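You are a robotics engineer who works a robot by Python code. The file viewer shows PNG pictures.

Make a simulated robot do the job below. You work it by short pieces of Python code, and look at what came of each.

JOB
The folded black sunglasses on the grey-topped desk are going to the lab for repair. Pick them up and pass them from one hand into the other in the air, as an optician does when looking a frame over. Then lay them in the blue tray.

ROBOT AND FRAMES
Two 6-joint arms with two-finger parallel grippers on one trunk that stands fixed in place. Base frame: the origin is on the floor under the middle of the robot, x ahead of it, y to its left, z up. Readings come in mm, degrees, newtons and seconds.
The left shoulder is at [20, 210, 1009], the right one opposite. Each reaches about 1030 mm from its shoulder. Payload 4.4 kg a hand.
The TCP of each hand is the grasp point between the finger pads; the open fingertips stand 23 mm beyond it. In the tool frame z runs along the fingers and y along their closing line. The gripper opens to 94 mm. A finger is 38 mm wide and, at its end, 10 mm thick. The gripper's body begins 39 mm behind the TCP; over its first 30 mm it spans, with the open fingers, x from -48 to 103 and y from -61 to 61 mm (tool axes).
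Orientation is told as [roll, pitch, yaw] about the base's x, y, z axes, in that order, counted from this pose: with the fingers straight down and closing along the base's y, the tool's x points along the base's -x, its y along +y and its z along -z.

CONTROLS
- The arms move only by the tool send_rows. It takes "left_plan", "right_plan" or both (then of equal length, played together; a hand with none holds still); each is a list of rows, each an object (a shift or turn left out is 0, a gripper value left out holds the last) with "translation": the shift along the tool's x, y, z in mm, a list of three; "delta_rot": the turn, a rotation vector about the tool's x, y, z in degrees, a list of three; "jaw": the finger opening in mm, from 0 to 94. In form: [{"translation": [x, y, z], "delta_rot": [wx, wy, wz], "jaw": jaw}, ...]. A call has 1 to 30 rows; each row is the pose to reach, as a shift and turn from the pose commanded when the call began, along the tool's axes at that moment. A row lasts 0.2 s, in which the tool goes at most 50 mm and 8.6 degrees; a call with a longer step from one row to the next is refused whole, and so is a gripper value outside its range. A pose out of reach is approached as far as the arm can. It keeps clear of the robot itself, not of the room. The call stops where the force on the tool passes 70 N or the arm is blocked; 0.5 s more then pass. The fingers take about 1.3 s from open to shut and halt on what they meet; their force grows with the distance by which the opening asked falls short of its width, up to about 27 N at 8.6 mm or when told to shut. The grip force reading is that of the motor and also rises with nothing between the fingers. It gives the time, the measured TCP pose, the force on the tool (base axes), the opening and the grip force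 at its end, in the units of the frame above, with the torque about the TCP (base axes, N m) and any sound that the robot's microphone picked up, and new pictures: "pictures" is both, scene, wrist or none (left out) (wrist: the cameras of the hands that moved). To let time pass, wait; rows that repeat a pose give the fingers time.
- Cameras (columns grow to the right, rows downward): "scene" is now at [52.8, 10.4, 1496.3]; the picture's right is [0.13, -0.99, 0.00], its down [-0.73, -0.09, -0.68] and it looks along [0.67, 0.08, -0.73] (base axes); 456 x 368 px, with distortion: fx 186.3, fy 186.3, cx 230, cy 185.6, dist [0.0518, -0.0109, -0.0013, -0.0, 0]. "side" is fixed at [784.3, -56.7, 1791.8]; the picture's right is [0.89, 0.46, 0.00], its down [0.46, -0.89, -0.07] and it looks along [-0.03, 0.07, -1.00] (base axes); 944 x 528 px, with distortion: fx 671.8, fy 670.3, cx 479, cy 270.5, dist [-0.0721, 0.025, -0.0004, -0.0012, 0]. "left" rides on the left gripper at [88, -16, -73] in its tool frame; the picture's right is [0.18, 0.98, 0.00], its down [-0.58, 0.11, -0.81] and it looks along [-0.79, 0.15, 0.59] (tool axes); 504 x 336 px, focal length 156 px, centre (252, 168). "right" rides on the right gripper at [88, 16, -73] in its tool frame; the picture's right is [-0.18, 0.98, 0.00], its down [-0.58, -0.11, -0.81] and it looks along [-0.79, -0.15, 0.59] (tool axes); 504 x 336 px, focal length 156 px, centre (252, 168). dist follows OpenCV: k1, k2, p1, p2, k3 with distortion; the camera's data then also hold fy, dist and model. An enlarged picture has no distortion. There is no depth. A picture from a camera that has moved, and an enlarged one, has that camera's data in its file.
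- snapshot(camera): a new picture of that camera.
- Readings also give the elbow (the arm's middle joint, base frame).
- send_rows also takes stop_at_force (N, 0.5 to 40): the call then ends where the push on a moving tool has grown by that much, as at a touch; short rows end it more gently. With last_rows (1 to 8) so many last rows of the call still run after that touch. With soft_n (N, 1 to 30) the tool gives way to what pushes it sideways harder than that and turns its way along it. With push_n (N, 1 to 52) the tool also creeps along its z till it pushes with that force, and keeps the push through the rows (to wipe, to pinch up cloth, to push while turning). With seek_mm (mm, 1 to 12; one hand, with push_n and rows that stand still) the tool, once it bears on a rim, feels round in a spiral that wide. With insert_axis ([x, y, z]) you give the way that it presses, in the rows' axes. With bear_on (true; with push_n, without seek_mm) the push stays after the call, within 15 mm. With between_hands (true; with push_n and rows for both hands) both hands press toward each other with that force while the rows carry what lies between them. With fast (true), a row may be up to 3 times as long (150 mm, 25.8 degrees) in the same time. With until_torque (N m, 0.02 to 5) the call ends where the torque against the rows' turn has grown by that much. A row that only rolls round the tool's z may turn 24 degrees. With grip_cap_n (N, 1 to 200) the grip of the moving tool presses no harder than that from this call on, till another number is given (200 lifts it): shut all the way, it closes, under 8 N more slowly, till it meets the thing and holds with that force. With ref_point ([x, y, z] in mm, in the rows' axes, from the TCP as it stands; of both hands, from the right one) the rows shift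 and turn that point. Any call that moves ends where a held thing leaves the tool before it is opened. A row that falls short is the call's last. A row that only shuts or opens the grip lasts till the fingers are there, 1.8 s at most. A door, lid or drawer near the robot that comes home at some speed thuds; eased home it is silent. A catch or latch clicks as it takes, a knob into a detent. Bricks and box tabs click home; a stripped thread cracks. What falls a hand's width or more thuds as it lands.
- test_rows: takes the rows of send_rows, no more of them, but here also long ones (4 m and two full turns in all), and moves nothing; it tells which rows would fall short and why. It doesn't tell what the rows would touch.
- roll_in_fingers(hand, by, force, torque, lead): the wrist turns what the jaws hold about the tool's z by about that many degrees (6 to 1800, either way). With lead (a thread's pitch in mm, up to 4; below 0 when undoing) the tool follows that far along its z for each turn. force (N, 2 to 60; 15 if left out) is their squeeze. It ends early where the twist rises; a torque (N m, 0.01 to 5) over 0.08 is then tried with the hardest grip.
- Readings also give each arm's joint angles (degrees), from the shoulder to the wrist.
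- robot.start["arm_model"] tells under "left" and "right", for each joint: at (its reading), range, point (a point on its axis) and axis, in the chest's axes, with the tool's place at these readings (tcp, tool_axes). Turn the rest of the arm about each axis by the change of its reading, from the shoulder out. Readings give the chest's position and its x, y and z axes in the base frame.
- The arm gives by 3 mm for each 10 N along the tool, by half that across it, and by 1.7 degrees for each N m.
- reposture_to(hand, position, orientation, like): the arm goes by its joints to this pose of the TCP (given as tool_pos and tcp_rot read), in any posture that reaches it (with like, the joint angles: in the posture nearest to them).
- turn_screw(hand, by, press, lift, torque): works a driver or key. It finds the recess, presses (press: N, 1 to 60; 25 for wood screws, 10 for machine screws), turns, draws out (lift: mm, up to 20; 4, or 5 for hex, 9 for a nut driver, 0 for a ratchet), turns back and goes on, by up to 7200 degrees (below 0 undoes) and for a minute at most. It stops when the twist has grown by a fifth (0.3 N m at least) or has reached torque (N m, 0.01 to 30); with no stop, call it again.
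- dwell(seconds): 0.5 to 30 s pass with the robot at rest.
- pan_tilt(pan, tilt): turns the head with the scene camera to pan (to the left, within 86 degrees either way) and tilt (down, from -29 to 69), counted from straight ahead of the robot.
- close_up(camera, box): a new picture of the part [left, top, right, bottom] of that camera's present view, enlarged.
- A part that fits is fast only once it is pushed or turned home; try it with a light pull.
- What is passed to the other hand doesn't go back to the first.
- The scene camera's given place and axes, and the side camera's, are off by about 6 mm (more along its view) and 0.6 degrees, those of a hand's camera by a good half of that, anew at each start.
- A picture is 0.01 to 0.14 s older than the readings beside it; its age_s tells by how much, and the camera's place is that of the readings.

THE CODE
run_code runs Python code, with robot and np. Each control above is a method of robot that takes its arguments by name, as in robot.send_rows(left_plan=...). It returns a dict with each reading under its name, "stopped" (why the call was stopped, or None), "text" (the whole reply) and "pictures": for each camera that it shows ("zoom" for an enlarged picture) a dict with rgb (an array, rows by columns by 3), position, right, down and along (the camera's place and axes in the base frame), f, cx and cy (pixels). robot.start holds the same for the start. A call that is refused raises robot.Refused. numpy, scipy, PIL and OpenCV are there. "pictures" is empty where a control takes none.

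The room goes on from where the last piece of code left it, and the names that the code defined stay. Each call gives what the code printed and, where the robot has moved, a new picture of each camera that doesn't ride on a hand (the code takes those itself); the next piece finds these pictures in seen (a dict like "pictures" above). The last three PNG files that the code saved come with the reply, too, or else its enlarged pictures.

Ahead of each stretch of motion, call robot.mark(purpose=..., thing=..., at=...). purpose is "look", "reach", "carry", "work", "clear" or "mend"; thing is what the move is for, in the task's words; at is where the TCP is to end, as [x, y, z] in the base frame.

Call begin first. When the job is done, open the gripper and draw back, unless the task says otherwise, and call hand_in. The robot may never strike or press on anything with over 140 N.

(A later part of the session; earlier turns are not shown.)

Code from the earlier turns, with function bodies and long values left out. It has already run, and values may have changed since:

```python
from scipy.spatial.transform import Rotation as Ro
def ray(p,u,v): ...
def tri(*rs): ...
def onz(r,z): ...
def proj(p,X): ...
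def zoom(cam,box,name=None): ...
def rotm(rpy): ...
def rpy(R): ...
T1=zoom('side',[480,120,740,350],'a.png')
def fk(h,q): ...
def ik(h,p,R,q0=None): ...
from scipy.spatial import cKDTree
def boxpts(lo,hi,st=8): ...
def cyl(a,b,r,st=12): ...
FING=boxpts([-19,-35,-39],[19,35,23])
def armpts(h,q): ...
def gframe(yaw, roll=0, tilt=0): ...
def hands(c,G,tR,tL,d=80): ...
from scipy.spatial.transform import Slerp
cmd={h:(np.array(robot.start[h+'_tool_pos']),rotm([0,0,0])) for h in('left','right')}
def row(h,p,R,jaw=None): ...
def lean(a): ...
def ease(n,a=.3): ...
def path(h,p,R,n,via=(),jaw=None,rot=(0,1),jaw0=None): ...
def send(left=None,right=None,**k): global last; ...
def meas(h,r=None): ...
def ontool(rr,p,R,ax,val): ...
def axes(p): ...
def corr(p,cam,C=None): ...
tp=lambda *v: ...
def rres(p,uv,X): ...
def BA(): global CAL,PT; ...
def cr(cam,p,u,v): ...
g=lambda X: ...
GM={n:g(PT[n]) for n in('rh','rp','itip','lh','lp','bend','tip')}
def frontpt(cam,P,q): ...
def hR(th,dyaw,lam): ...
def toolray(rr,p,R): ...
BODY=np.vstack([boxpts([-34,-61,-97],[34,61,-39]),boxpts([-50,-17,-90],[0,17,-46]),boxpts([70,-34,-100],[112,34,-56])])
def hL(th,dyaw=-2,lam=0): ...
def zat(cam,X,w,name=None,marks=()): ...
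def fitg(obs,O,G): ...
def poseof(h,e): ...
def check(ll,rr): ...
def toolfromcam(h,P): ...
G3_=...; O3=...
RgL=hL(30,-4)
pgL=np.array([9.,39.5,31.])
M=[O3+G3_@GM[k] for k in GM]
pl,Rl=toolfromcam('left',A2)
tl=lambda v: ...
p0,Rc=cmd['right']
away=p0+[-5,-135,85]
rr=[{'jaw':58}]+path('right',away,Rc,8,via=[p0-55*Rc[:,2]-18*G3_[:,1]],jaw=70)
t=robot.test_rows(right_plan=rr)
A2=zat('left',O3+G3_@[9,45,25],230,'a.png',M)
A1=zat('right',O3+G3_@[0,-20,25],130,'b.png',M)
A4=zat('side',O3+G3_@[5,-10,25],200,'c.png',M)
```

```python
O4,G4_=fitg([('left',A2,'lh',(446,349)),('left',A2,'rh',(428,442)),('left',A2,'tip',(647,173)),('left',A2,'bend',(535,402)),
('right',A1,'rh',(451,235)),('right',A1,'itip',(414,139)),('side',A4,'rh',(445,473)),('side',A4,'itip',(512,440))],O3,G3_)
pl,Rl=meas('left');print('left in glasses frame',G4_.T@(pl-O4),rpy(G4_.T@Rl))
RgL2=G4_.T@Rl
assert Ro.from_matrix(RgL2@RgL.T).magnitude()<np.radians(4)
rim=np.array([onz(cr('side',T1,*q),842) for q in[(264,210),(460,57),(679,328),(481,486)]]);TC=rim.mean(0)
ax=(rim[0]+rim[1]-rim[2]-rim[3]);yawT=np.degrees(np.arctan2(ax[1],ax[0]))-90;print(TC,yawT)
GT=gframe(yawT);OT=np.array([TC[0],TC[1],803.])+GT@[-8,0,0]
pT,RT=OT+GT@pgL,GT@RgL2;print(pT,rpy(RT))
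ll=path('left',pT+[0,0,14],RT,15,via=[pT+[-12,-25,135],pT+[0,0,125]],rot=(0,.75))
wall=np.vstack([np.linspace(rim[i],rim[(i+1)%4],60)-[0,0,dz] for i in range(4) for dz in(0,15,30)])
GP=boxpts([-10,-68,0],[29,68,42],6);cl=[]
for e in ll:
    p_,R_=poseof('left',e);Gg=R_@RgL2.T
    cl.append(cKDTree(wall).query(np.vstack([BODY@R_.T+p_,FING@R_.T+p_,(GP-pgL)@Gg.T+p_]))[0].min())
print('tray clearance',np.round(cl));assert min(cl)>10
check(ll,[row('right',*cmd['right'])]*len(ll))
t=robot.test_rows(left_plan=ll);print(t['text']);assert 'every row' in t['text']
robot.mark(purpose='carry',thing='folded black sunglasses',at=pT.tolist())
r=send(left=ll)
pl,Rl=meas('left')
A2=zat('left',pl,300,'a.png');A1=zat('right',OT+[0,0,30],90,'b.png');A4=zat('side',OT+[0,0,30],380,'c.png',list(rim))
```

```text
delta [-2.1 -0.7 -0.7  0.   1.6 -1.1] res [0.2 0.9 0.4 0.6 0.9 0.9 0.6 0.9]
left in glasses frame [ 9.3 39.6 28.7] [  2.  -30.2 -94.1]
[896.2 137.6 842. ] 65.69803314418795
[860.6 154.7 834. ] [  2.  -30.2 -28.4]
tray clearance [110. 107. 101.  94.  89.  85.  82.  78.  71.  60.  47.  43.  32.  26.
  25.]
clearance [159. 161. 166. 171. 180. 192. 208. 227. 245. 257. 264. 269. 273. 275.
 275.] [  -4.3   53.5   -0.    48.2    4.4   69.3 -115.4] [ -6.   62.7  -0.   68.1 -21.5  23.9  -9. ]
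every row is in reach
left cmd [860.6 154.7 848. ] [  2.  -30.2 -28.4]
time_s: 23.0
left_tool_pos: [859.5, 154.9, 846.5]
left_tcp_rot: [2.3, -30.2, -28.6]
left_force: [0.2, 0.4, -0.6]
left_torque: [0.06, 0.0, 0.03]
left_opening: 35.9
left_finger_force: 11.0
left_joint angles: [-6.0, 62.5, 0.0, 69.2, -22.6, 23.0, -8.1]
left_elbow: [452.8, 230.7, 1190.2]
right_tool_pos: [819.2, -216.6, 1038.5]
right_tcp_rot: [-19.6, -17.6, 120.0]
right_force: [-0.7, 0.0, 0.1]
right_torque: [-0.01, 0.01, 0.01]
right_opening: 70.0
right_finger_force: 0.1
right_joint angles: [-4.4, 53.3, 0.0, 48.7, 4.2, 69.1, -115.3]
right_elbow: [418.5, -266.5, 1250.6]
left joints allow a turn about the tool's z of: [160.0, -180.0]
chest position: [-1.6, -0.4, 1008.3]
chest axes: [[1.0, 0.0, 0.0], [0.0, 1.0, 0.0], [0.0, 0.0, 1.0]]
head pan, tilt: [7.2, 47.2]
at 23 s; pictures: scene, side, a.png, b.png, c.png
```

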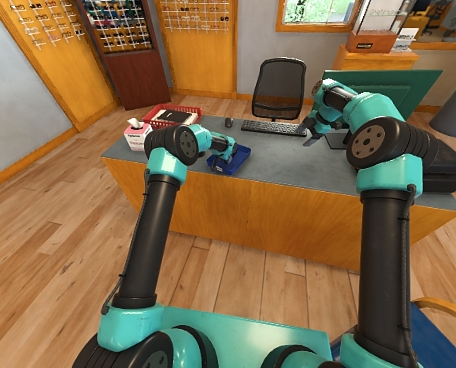

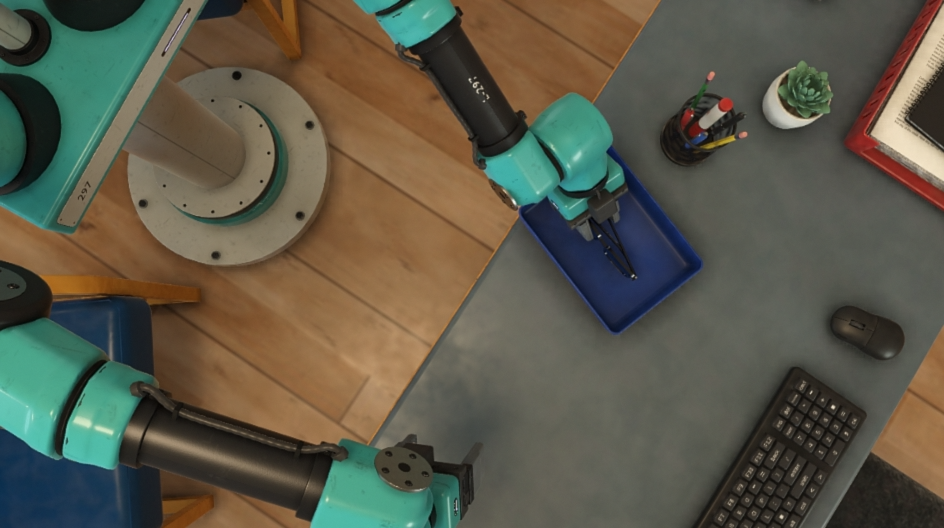

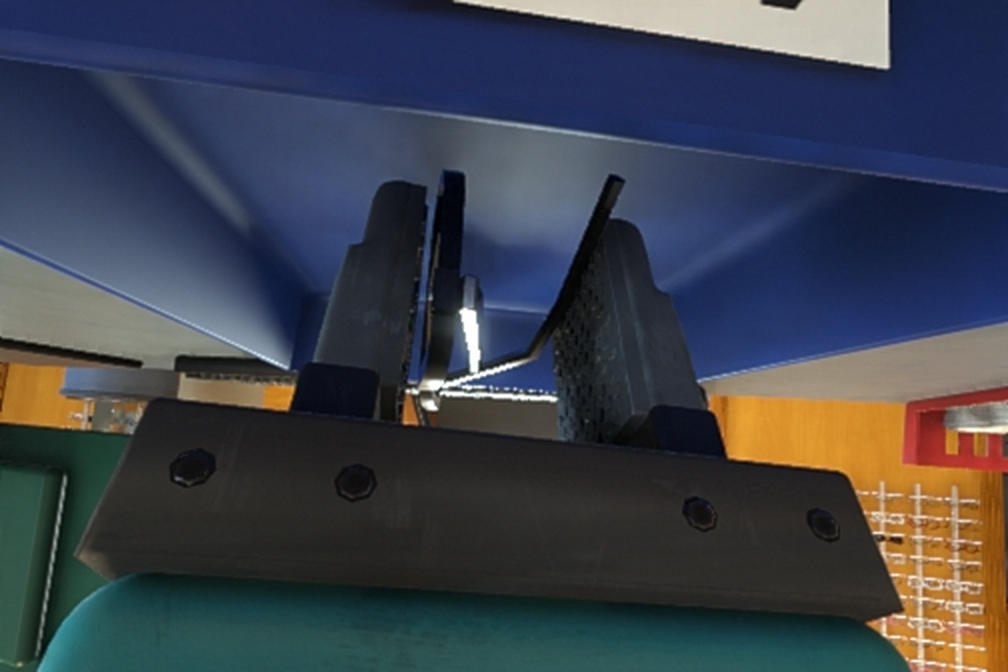

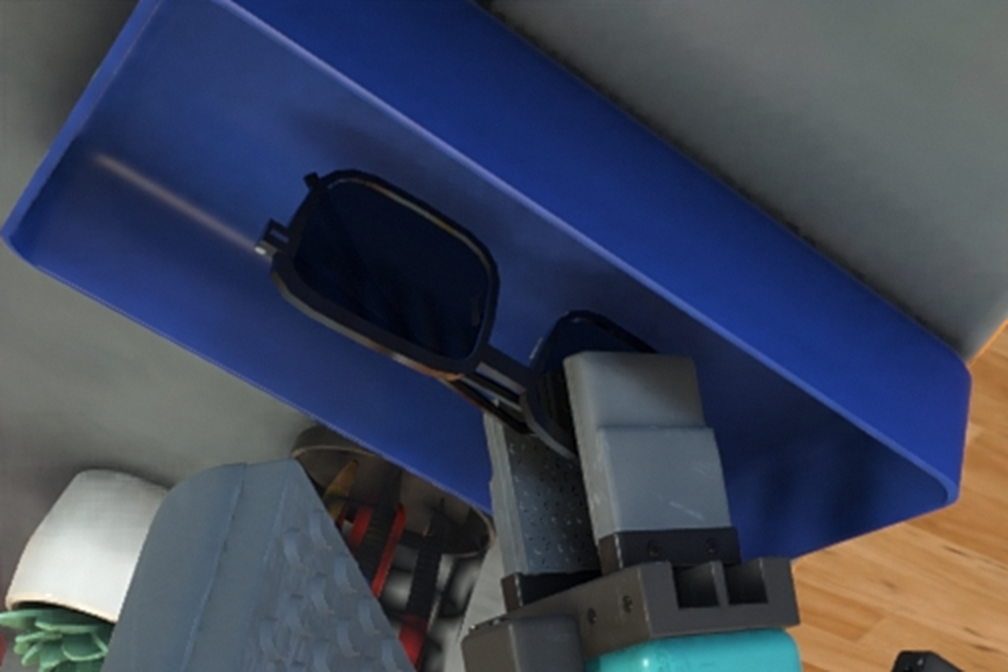

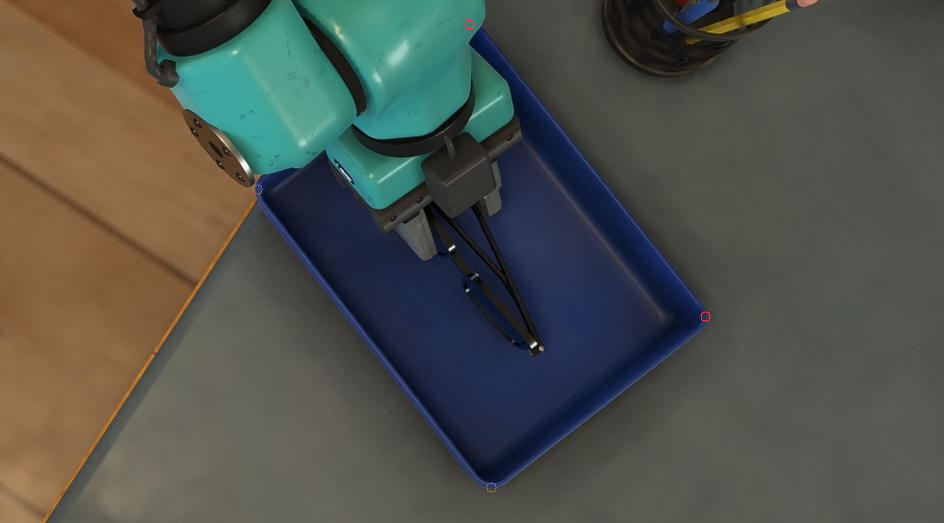

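```python
p0,Rc=cmd['left'];Re=rotm(rpy(Rc)+[-1.4,0,0]);sl=Slerp([0,1],Ro.from_matrix([Rc,Re]))
ll=[row('left',p0-[0,0,d],sl(min(1,d/8)).as_matrix()) for d in(3,6,8.5,10.3,11.7,13,14.2,15.4,16.6,17.8,19)]
r=send(left=ll,stop_at_force=2.5)
pl,Rl=meas('left')
A2=zat('left',pl,300,'a.png');A1=zat('right',OT+[0,0,30],90,'b.png');A4=zat('side',OT+[0,0,30],380,'c.png',list(rim))
```

```text
left cmd [859.7 155.2 836. ] [  0.6 -29.9 -28.2]
time_s: 24.7
left_tool_pos: [859.7, 155.2, 836.0]
left_tcp_rot: [0.6, -29.9, -28.2]
left_force: [-0.6, 0.0, 0.4]
left_torque: [0.0, -0.01, 0.0]
left_opening: 35.9
left_finger_force: 11.8
left_joint angles: [-5.6, 63.6, 0.0, 67.3, -18.0, 24.3, -12.5]
left_elbow: [453.7, 230.7, 1181.6]
right_tool_pos: [819.1, -216.6, 1038.6]
right_tcp_rot: [-19.6, -17.6, 120.0]
right_force: [-0.1, 0.8, 0.5]
right_torque: [-0.01, 0.0, -0.01]
right_opening: 70.0
right_finger_force: 0.1
right_joint angles: [-4.4, 53.3, 0.0, 48.7, 4.2, 69.1, -115.3]
right_elbow: [418.5, -266.5, 1250.6]
left joints allow a turn about the tool's z of: [160.0, -180.0]
chest position: [-1.6, -0.4, 1008.3]
chest axes: [[1.0, 0.0, 0.0], [0.0, 1.0, 0.0], [0.0, 0.0, 1.0]]
head pan, tilt: [7.2, 47.2]
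stopped in row 6 (left hand): the force on the tool changed by as much as was asked; the commanded pose now lies on the row's line, as far along as the tool got
at 25 s; pictures: scene, side, a.png, b.png, c.png
```

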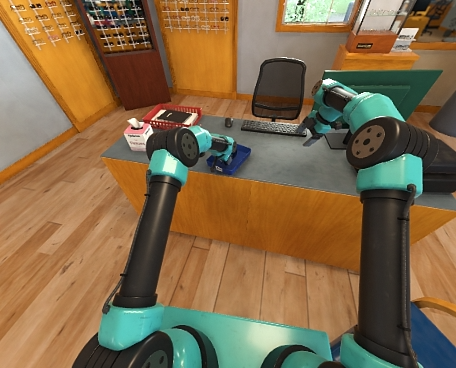

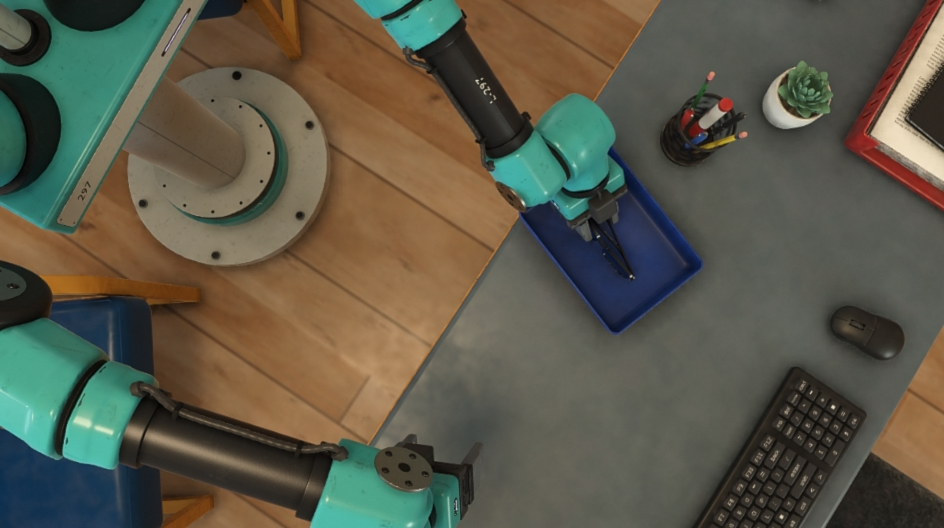

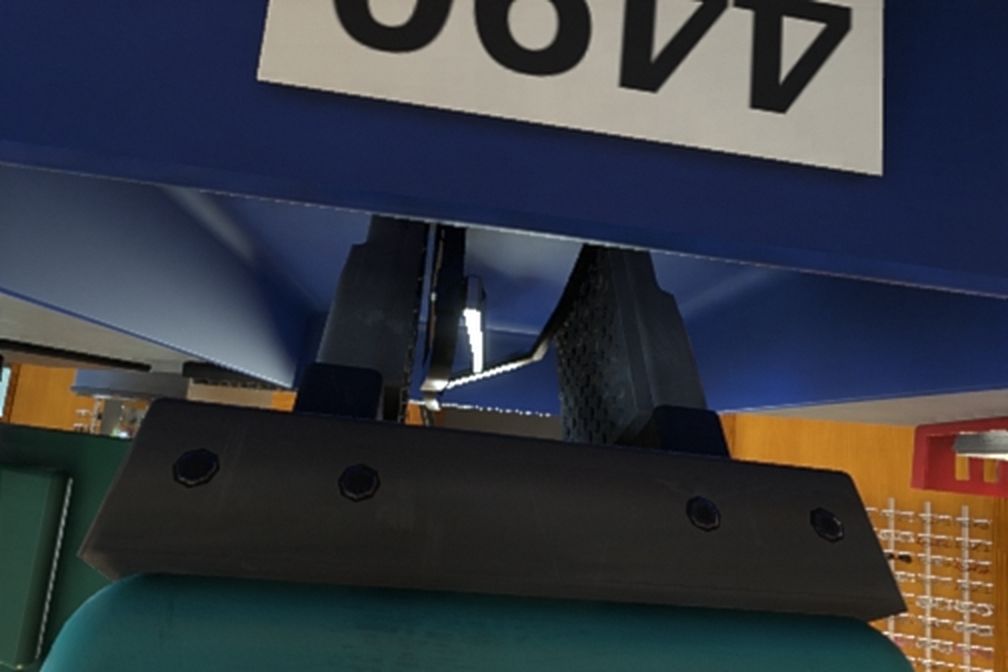

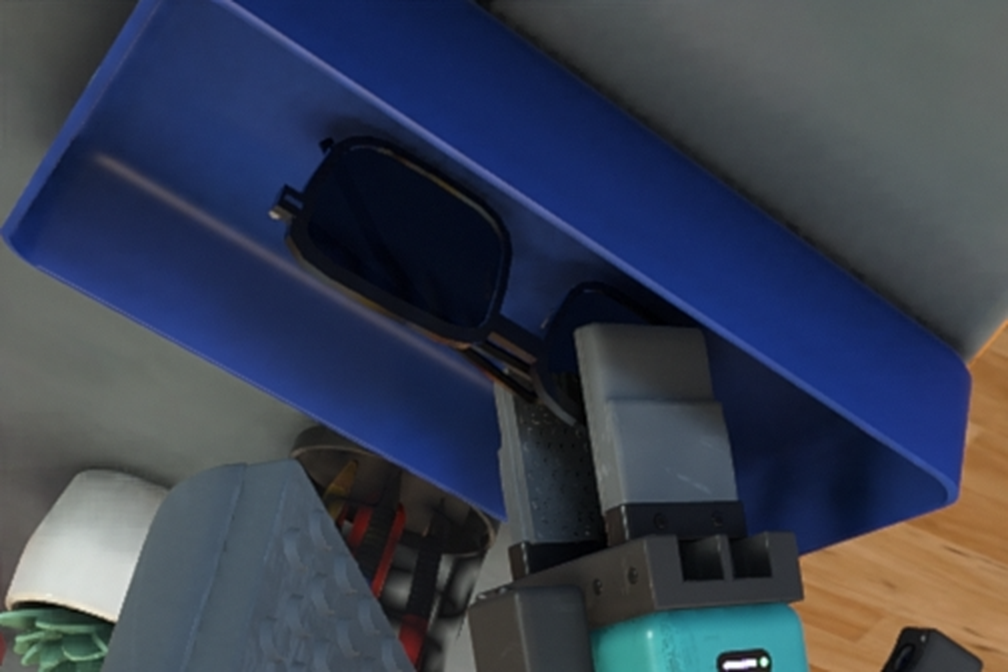

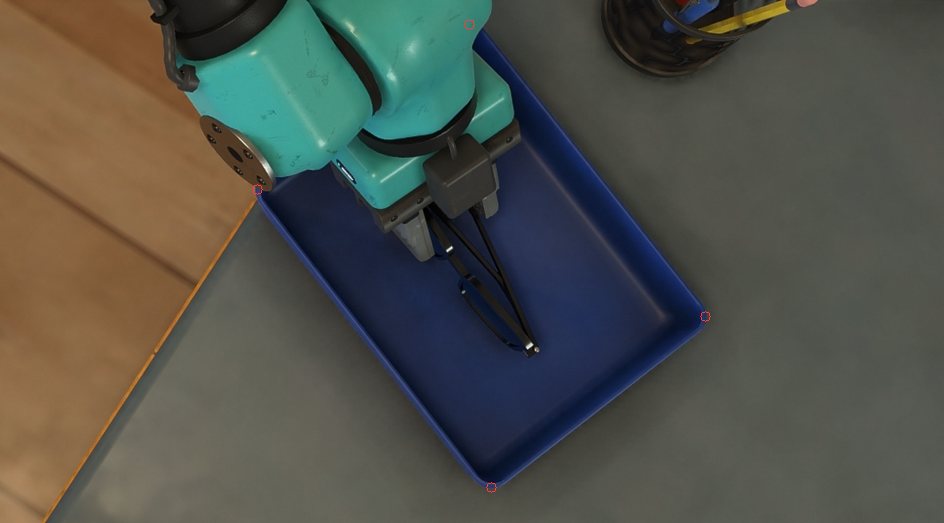

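```python
p0,Rc=cmd['left'];away=p0+[-85,50,155]
ll=[row('left',p0,Rc,62)]+path('left',away,Rc,9,via=[p0+[-15,8,85]],jaw=70)
FO=boxpts([-19,-47,-39],[19,47,23])
cl=[cKDTree(wall).query(np.vstack([BODY,FO])@poseof('left',e)[1].T+poseof('left',e)[0])[0].min() for e in ll];print(np.round(cl));assert min(cl)>10
t=robot.test_rows(left_plan=ll);assert 'every row' in t['text']
robot.mark(purpose='clear',thing='folded black sunglasses',at=away.tolist())
r=send(left=ll)
A2=zat('scene',OT+[0,0,30],80,'a.png');A1=zat('right',OT+[0,0,30],90,'b.png');A4=zat('side',OT+[0,0,30],380,'c.png',list(rim))
```

```text
[ 18.  20.  31.  33.  48.  65.  85. 107. 121. 124.]
left cmd [774.7 205.2 991. ] [  0.6 -29.9 -28.2]
time_s: 27.5
left_tool_pos: [774.6, 204.9, 991.0]
left_tcp_rot: [0.7, -30.1, -28.3]
left_force: [-0.2, 0.9, 0.0]
left_torque: [0.01, 0.0, 0.01]
left_opening: 69.9
left_finger_force: 0.1
left_joint angles: [-6.8, 41.9, 0.0, 86.6, -17.7, 26.7, -12.0]
left_elbow: [362.2, 281.7, 1322.9]
right_tool_pos: [819.1, -216.6, 1038.5]
right_tcp_rot: [-19.6, -17.6, 120.0]
right_force: [-0.7, -1.1, 0.7]
right_torque: [0.01, 0.0, 0.01]
right_opening: 70.0
right_finger_force: 0.2
right_joint angles: [-4.4, 53.3, 0.0, 48.8, 4.2, 69.1, -115.3]
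right_elbow: [418.5, -266.5, 1250.6]
left joints allow a turn about the tool's z of: [160.0, -180.0]
chest position: [-1.6, -0.4, 1008.3]
chest axes: [[1.0, 0.0, 0.0], [0.0, 1.0, 0.0], [0.0, 0.0, 1.0]]
head pan, tilt: [7.2, 47.2]
at 28 s; pictures: scene, side, a.png, b.png, c.png
```

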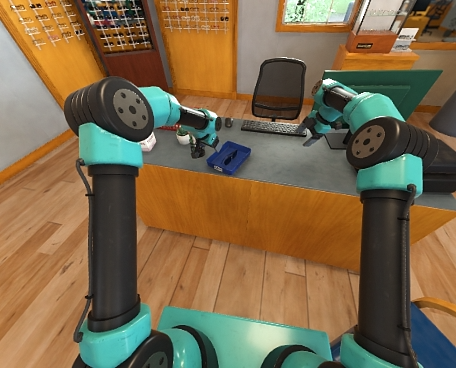

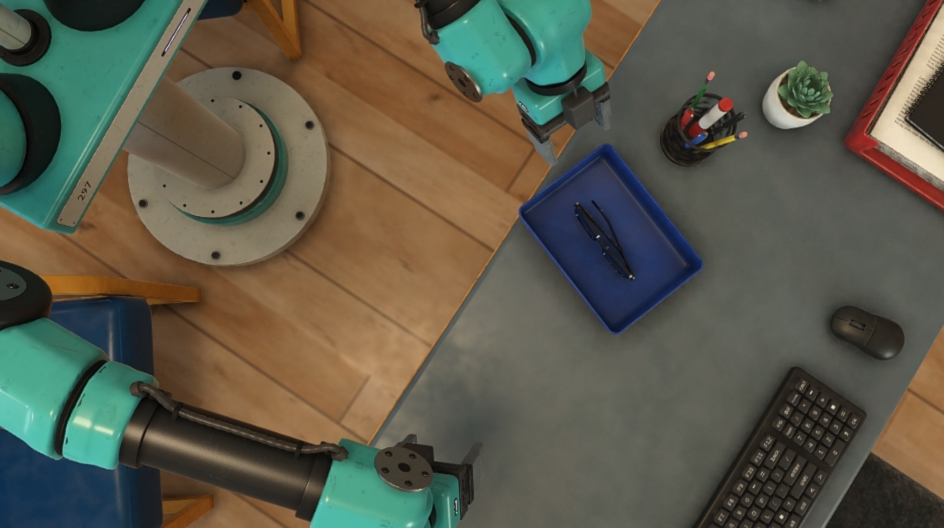

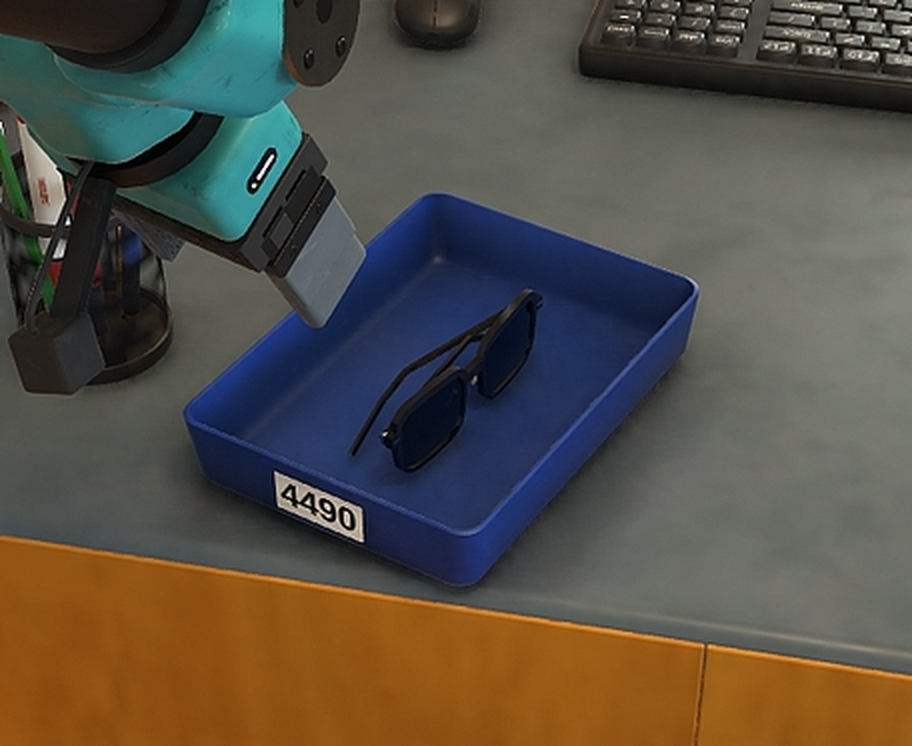

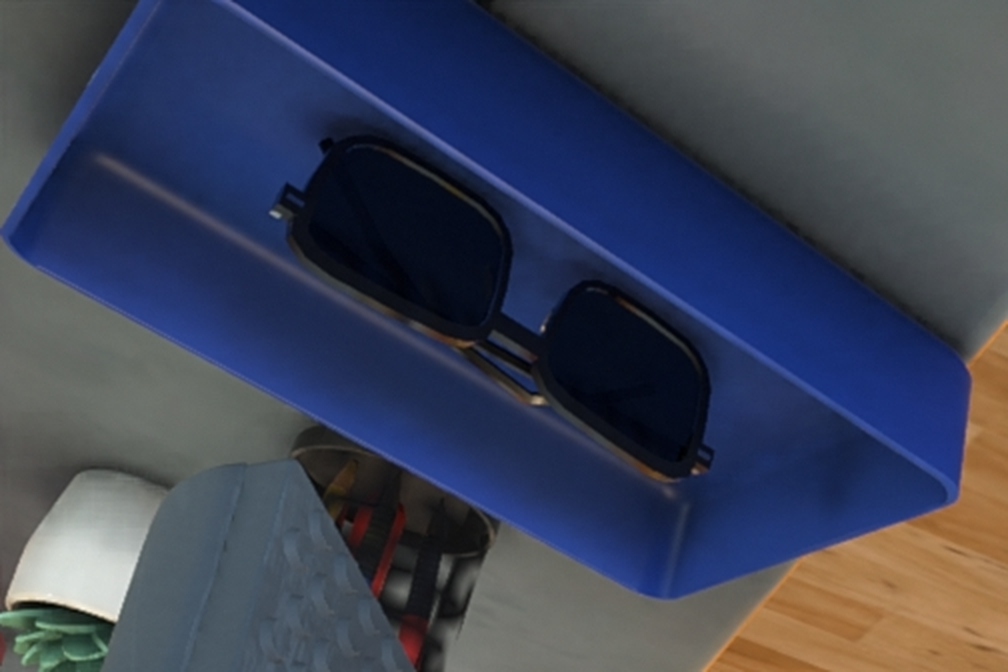

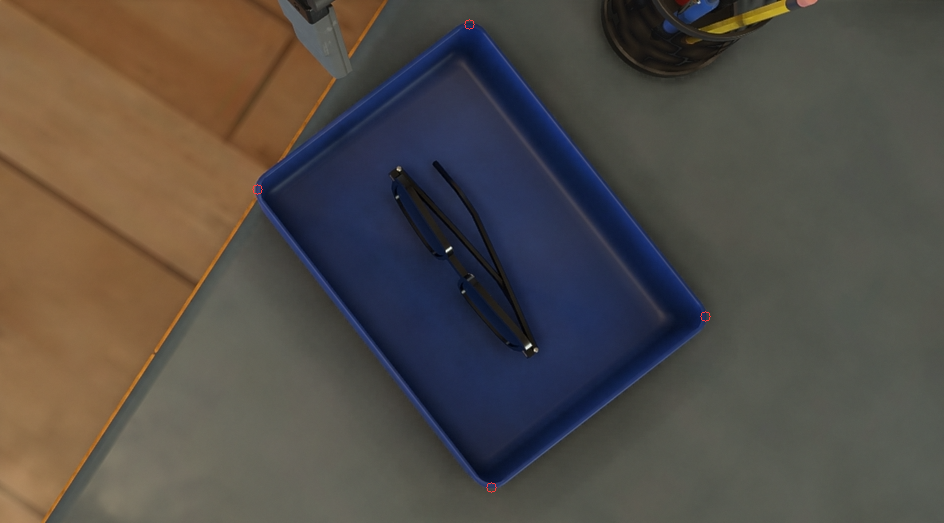

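Request:
hand_in()

```text
Handed in.
```

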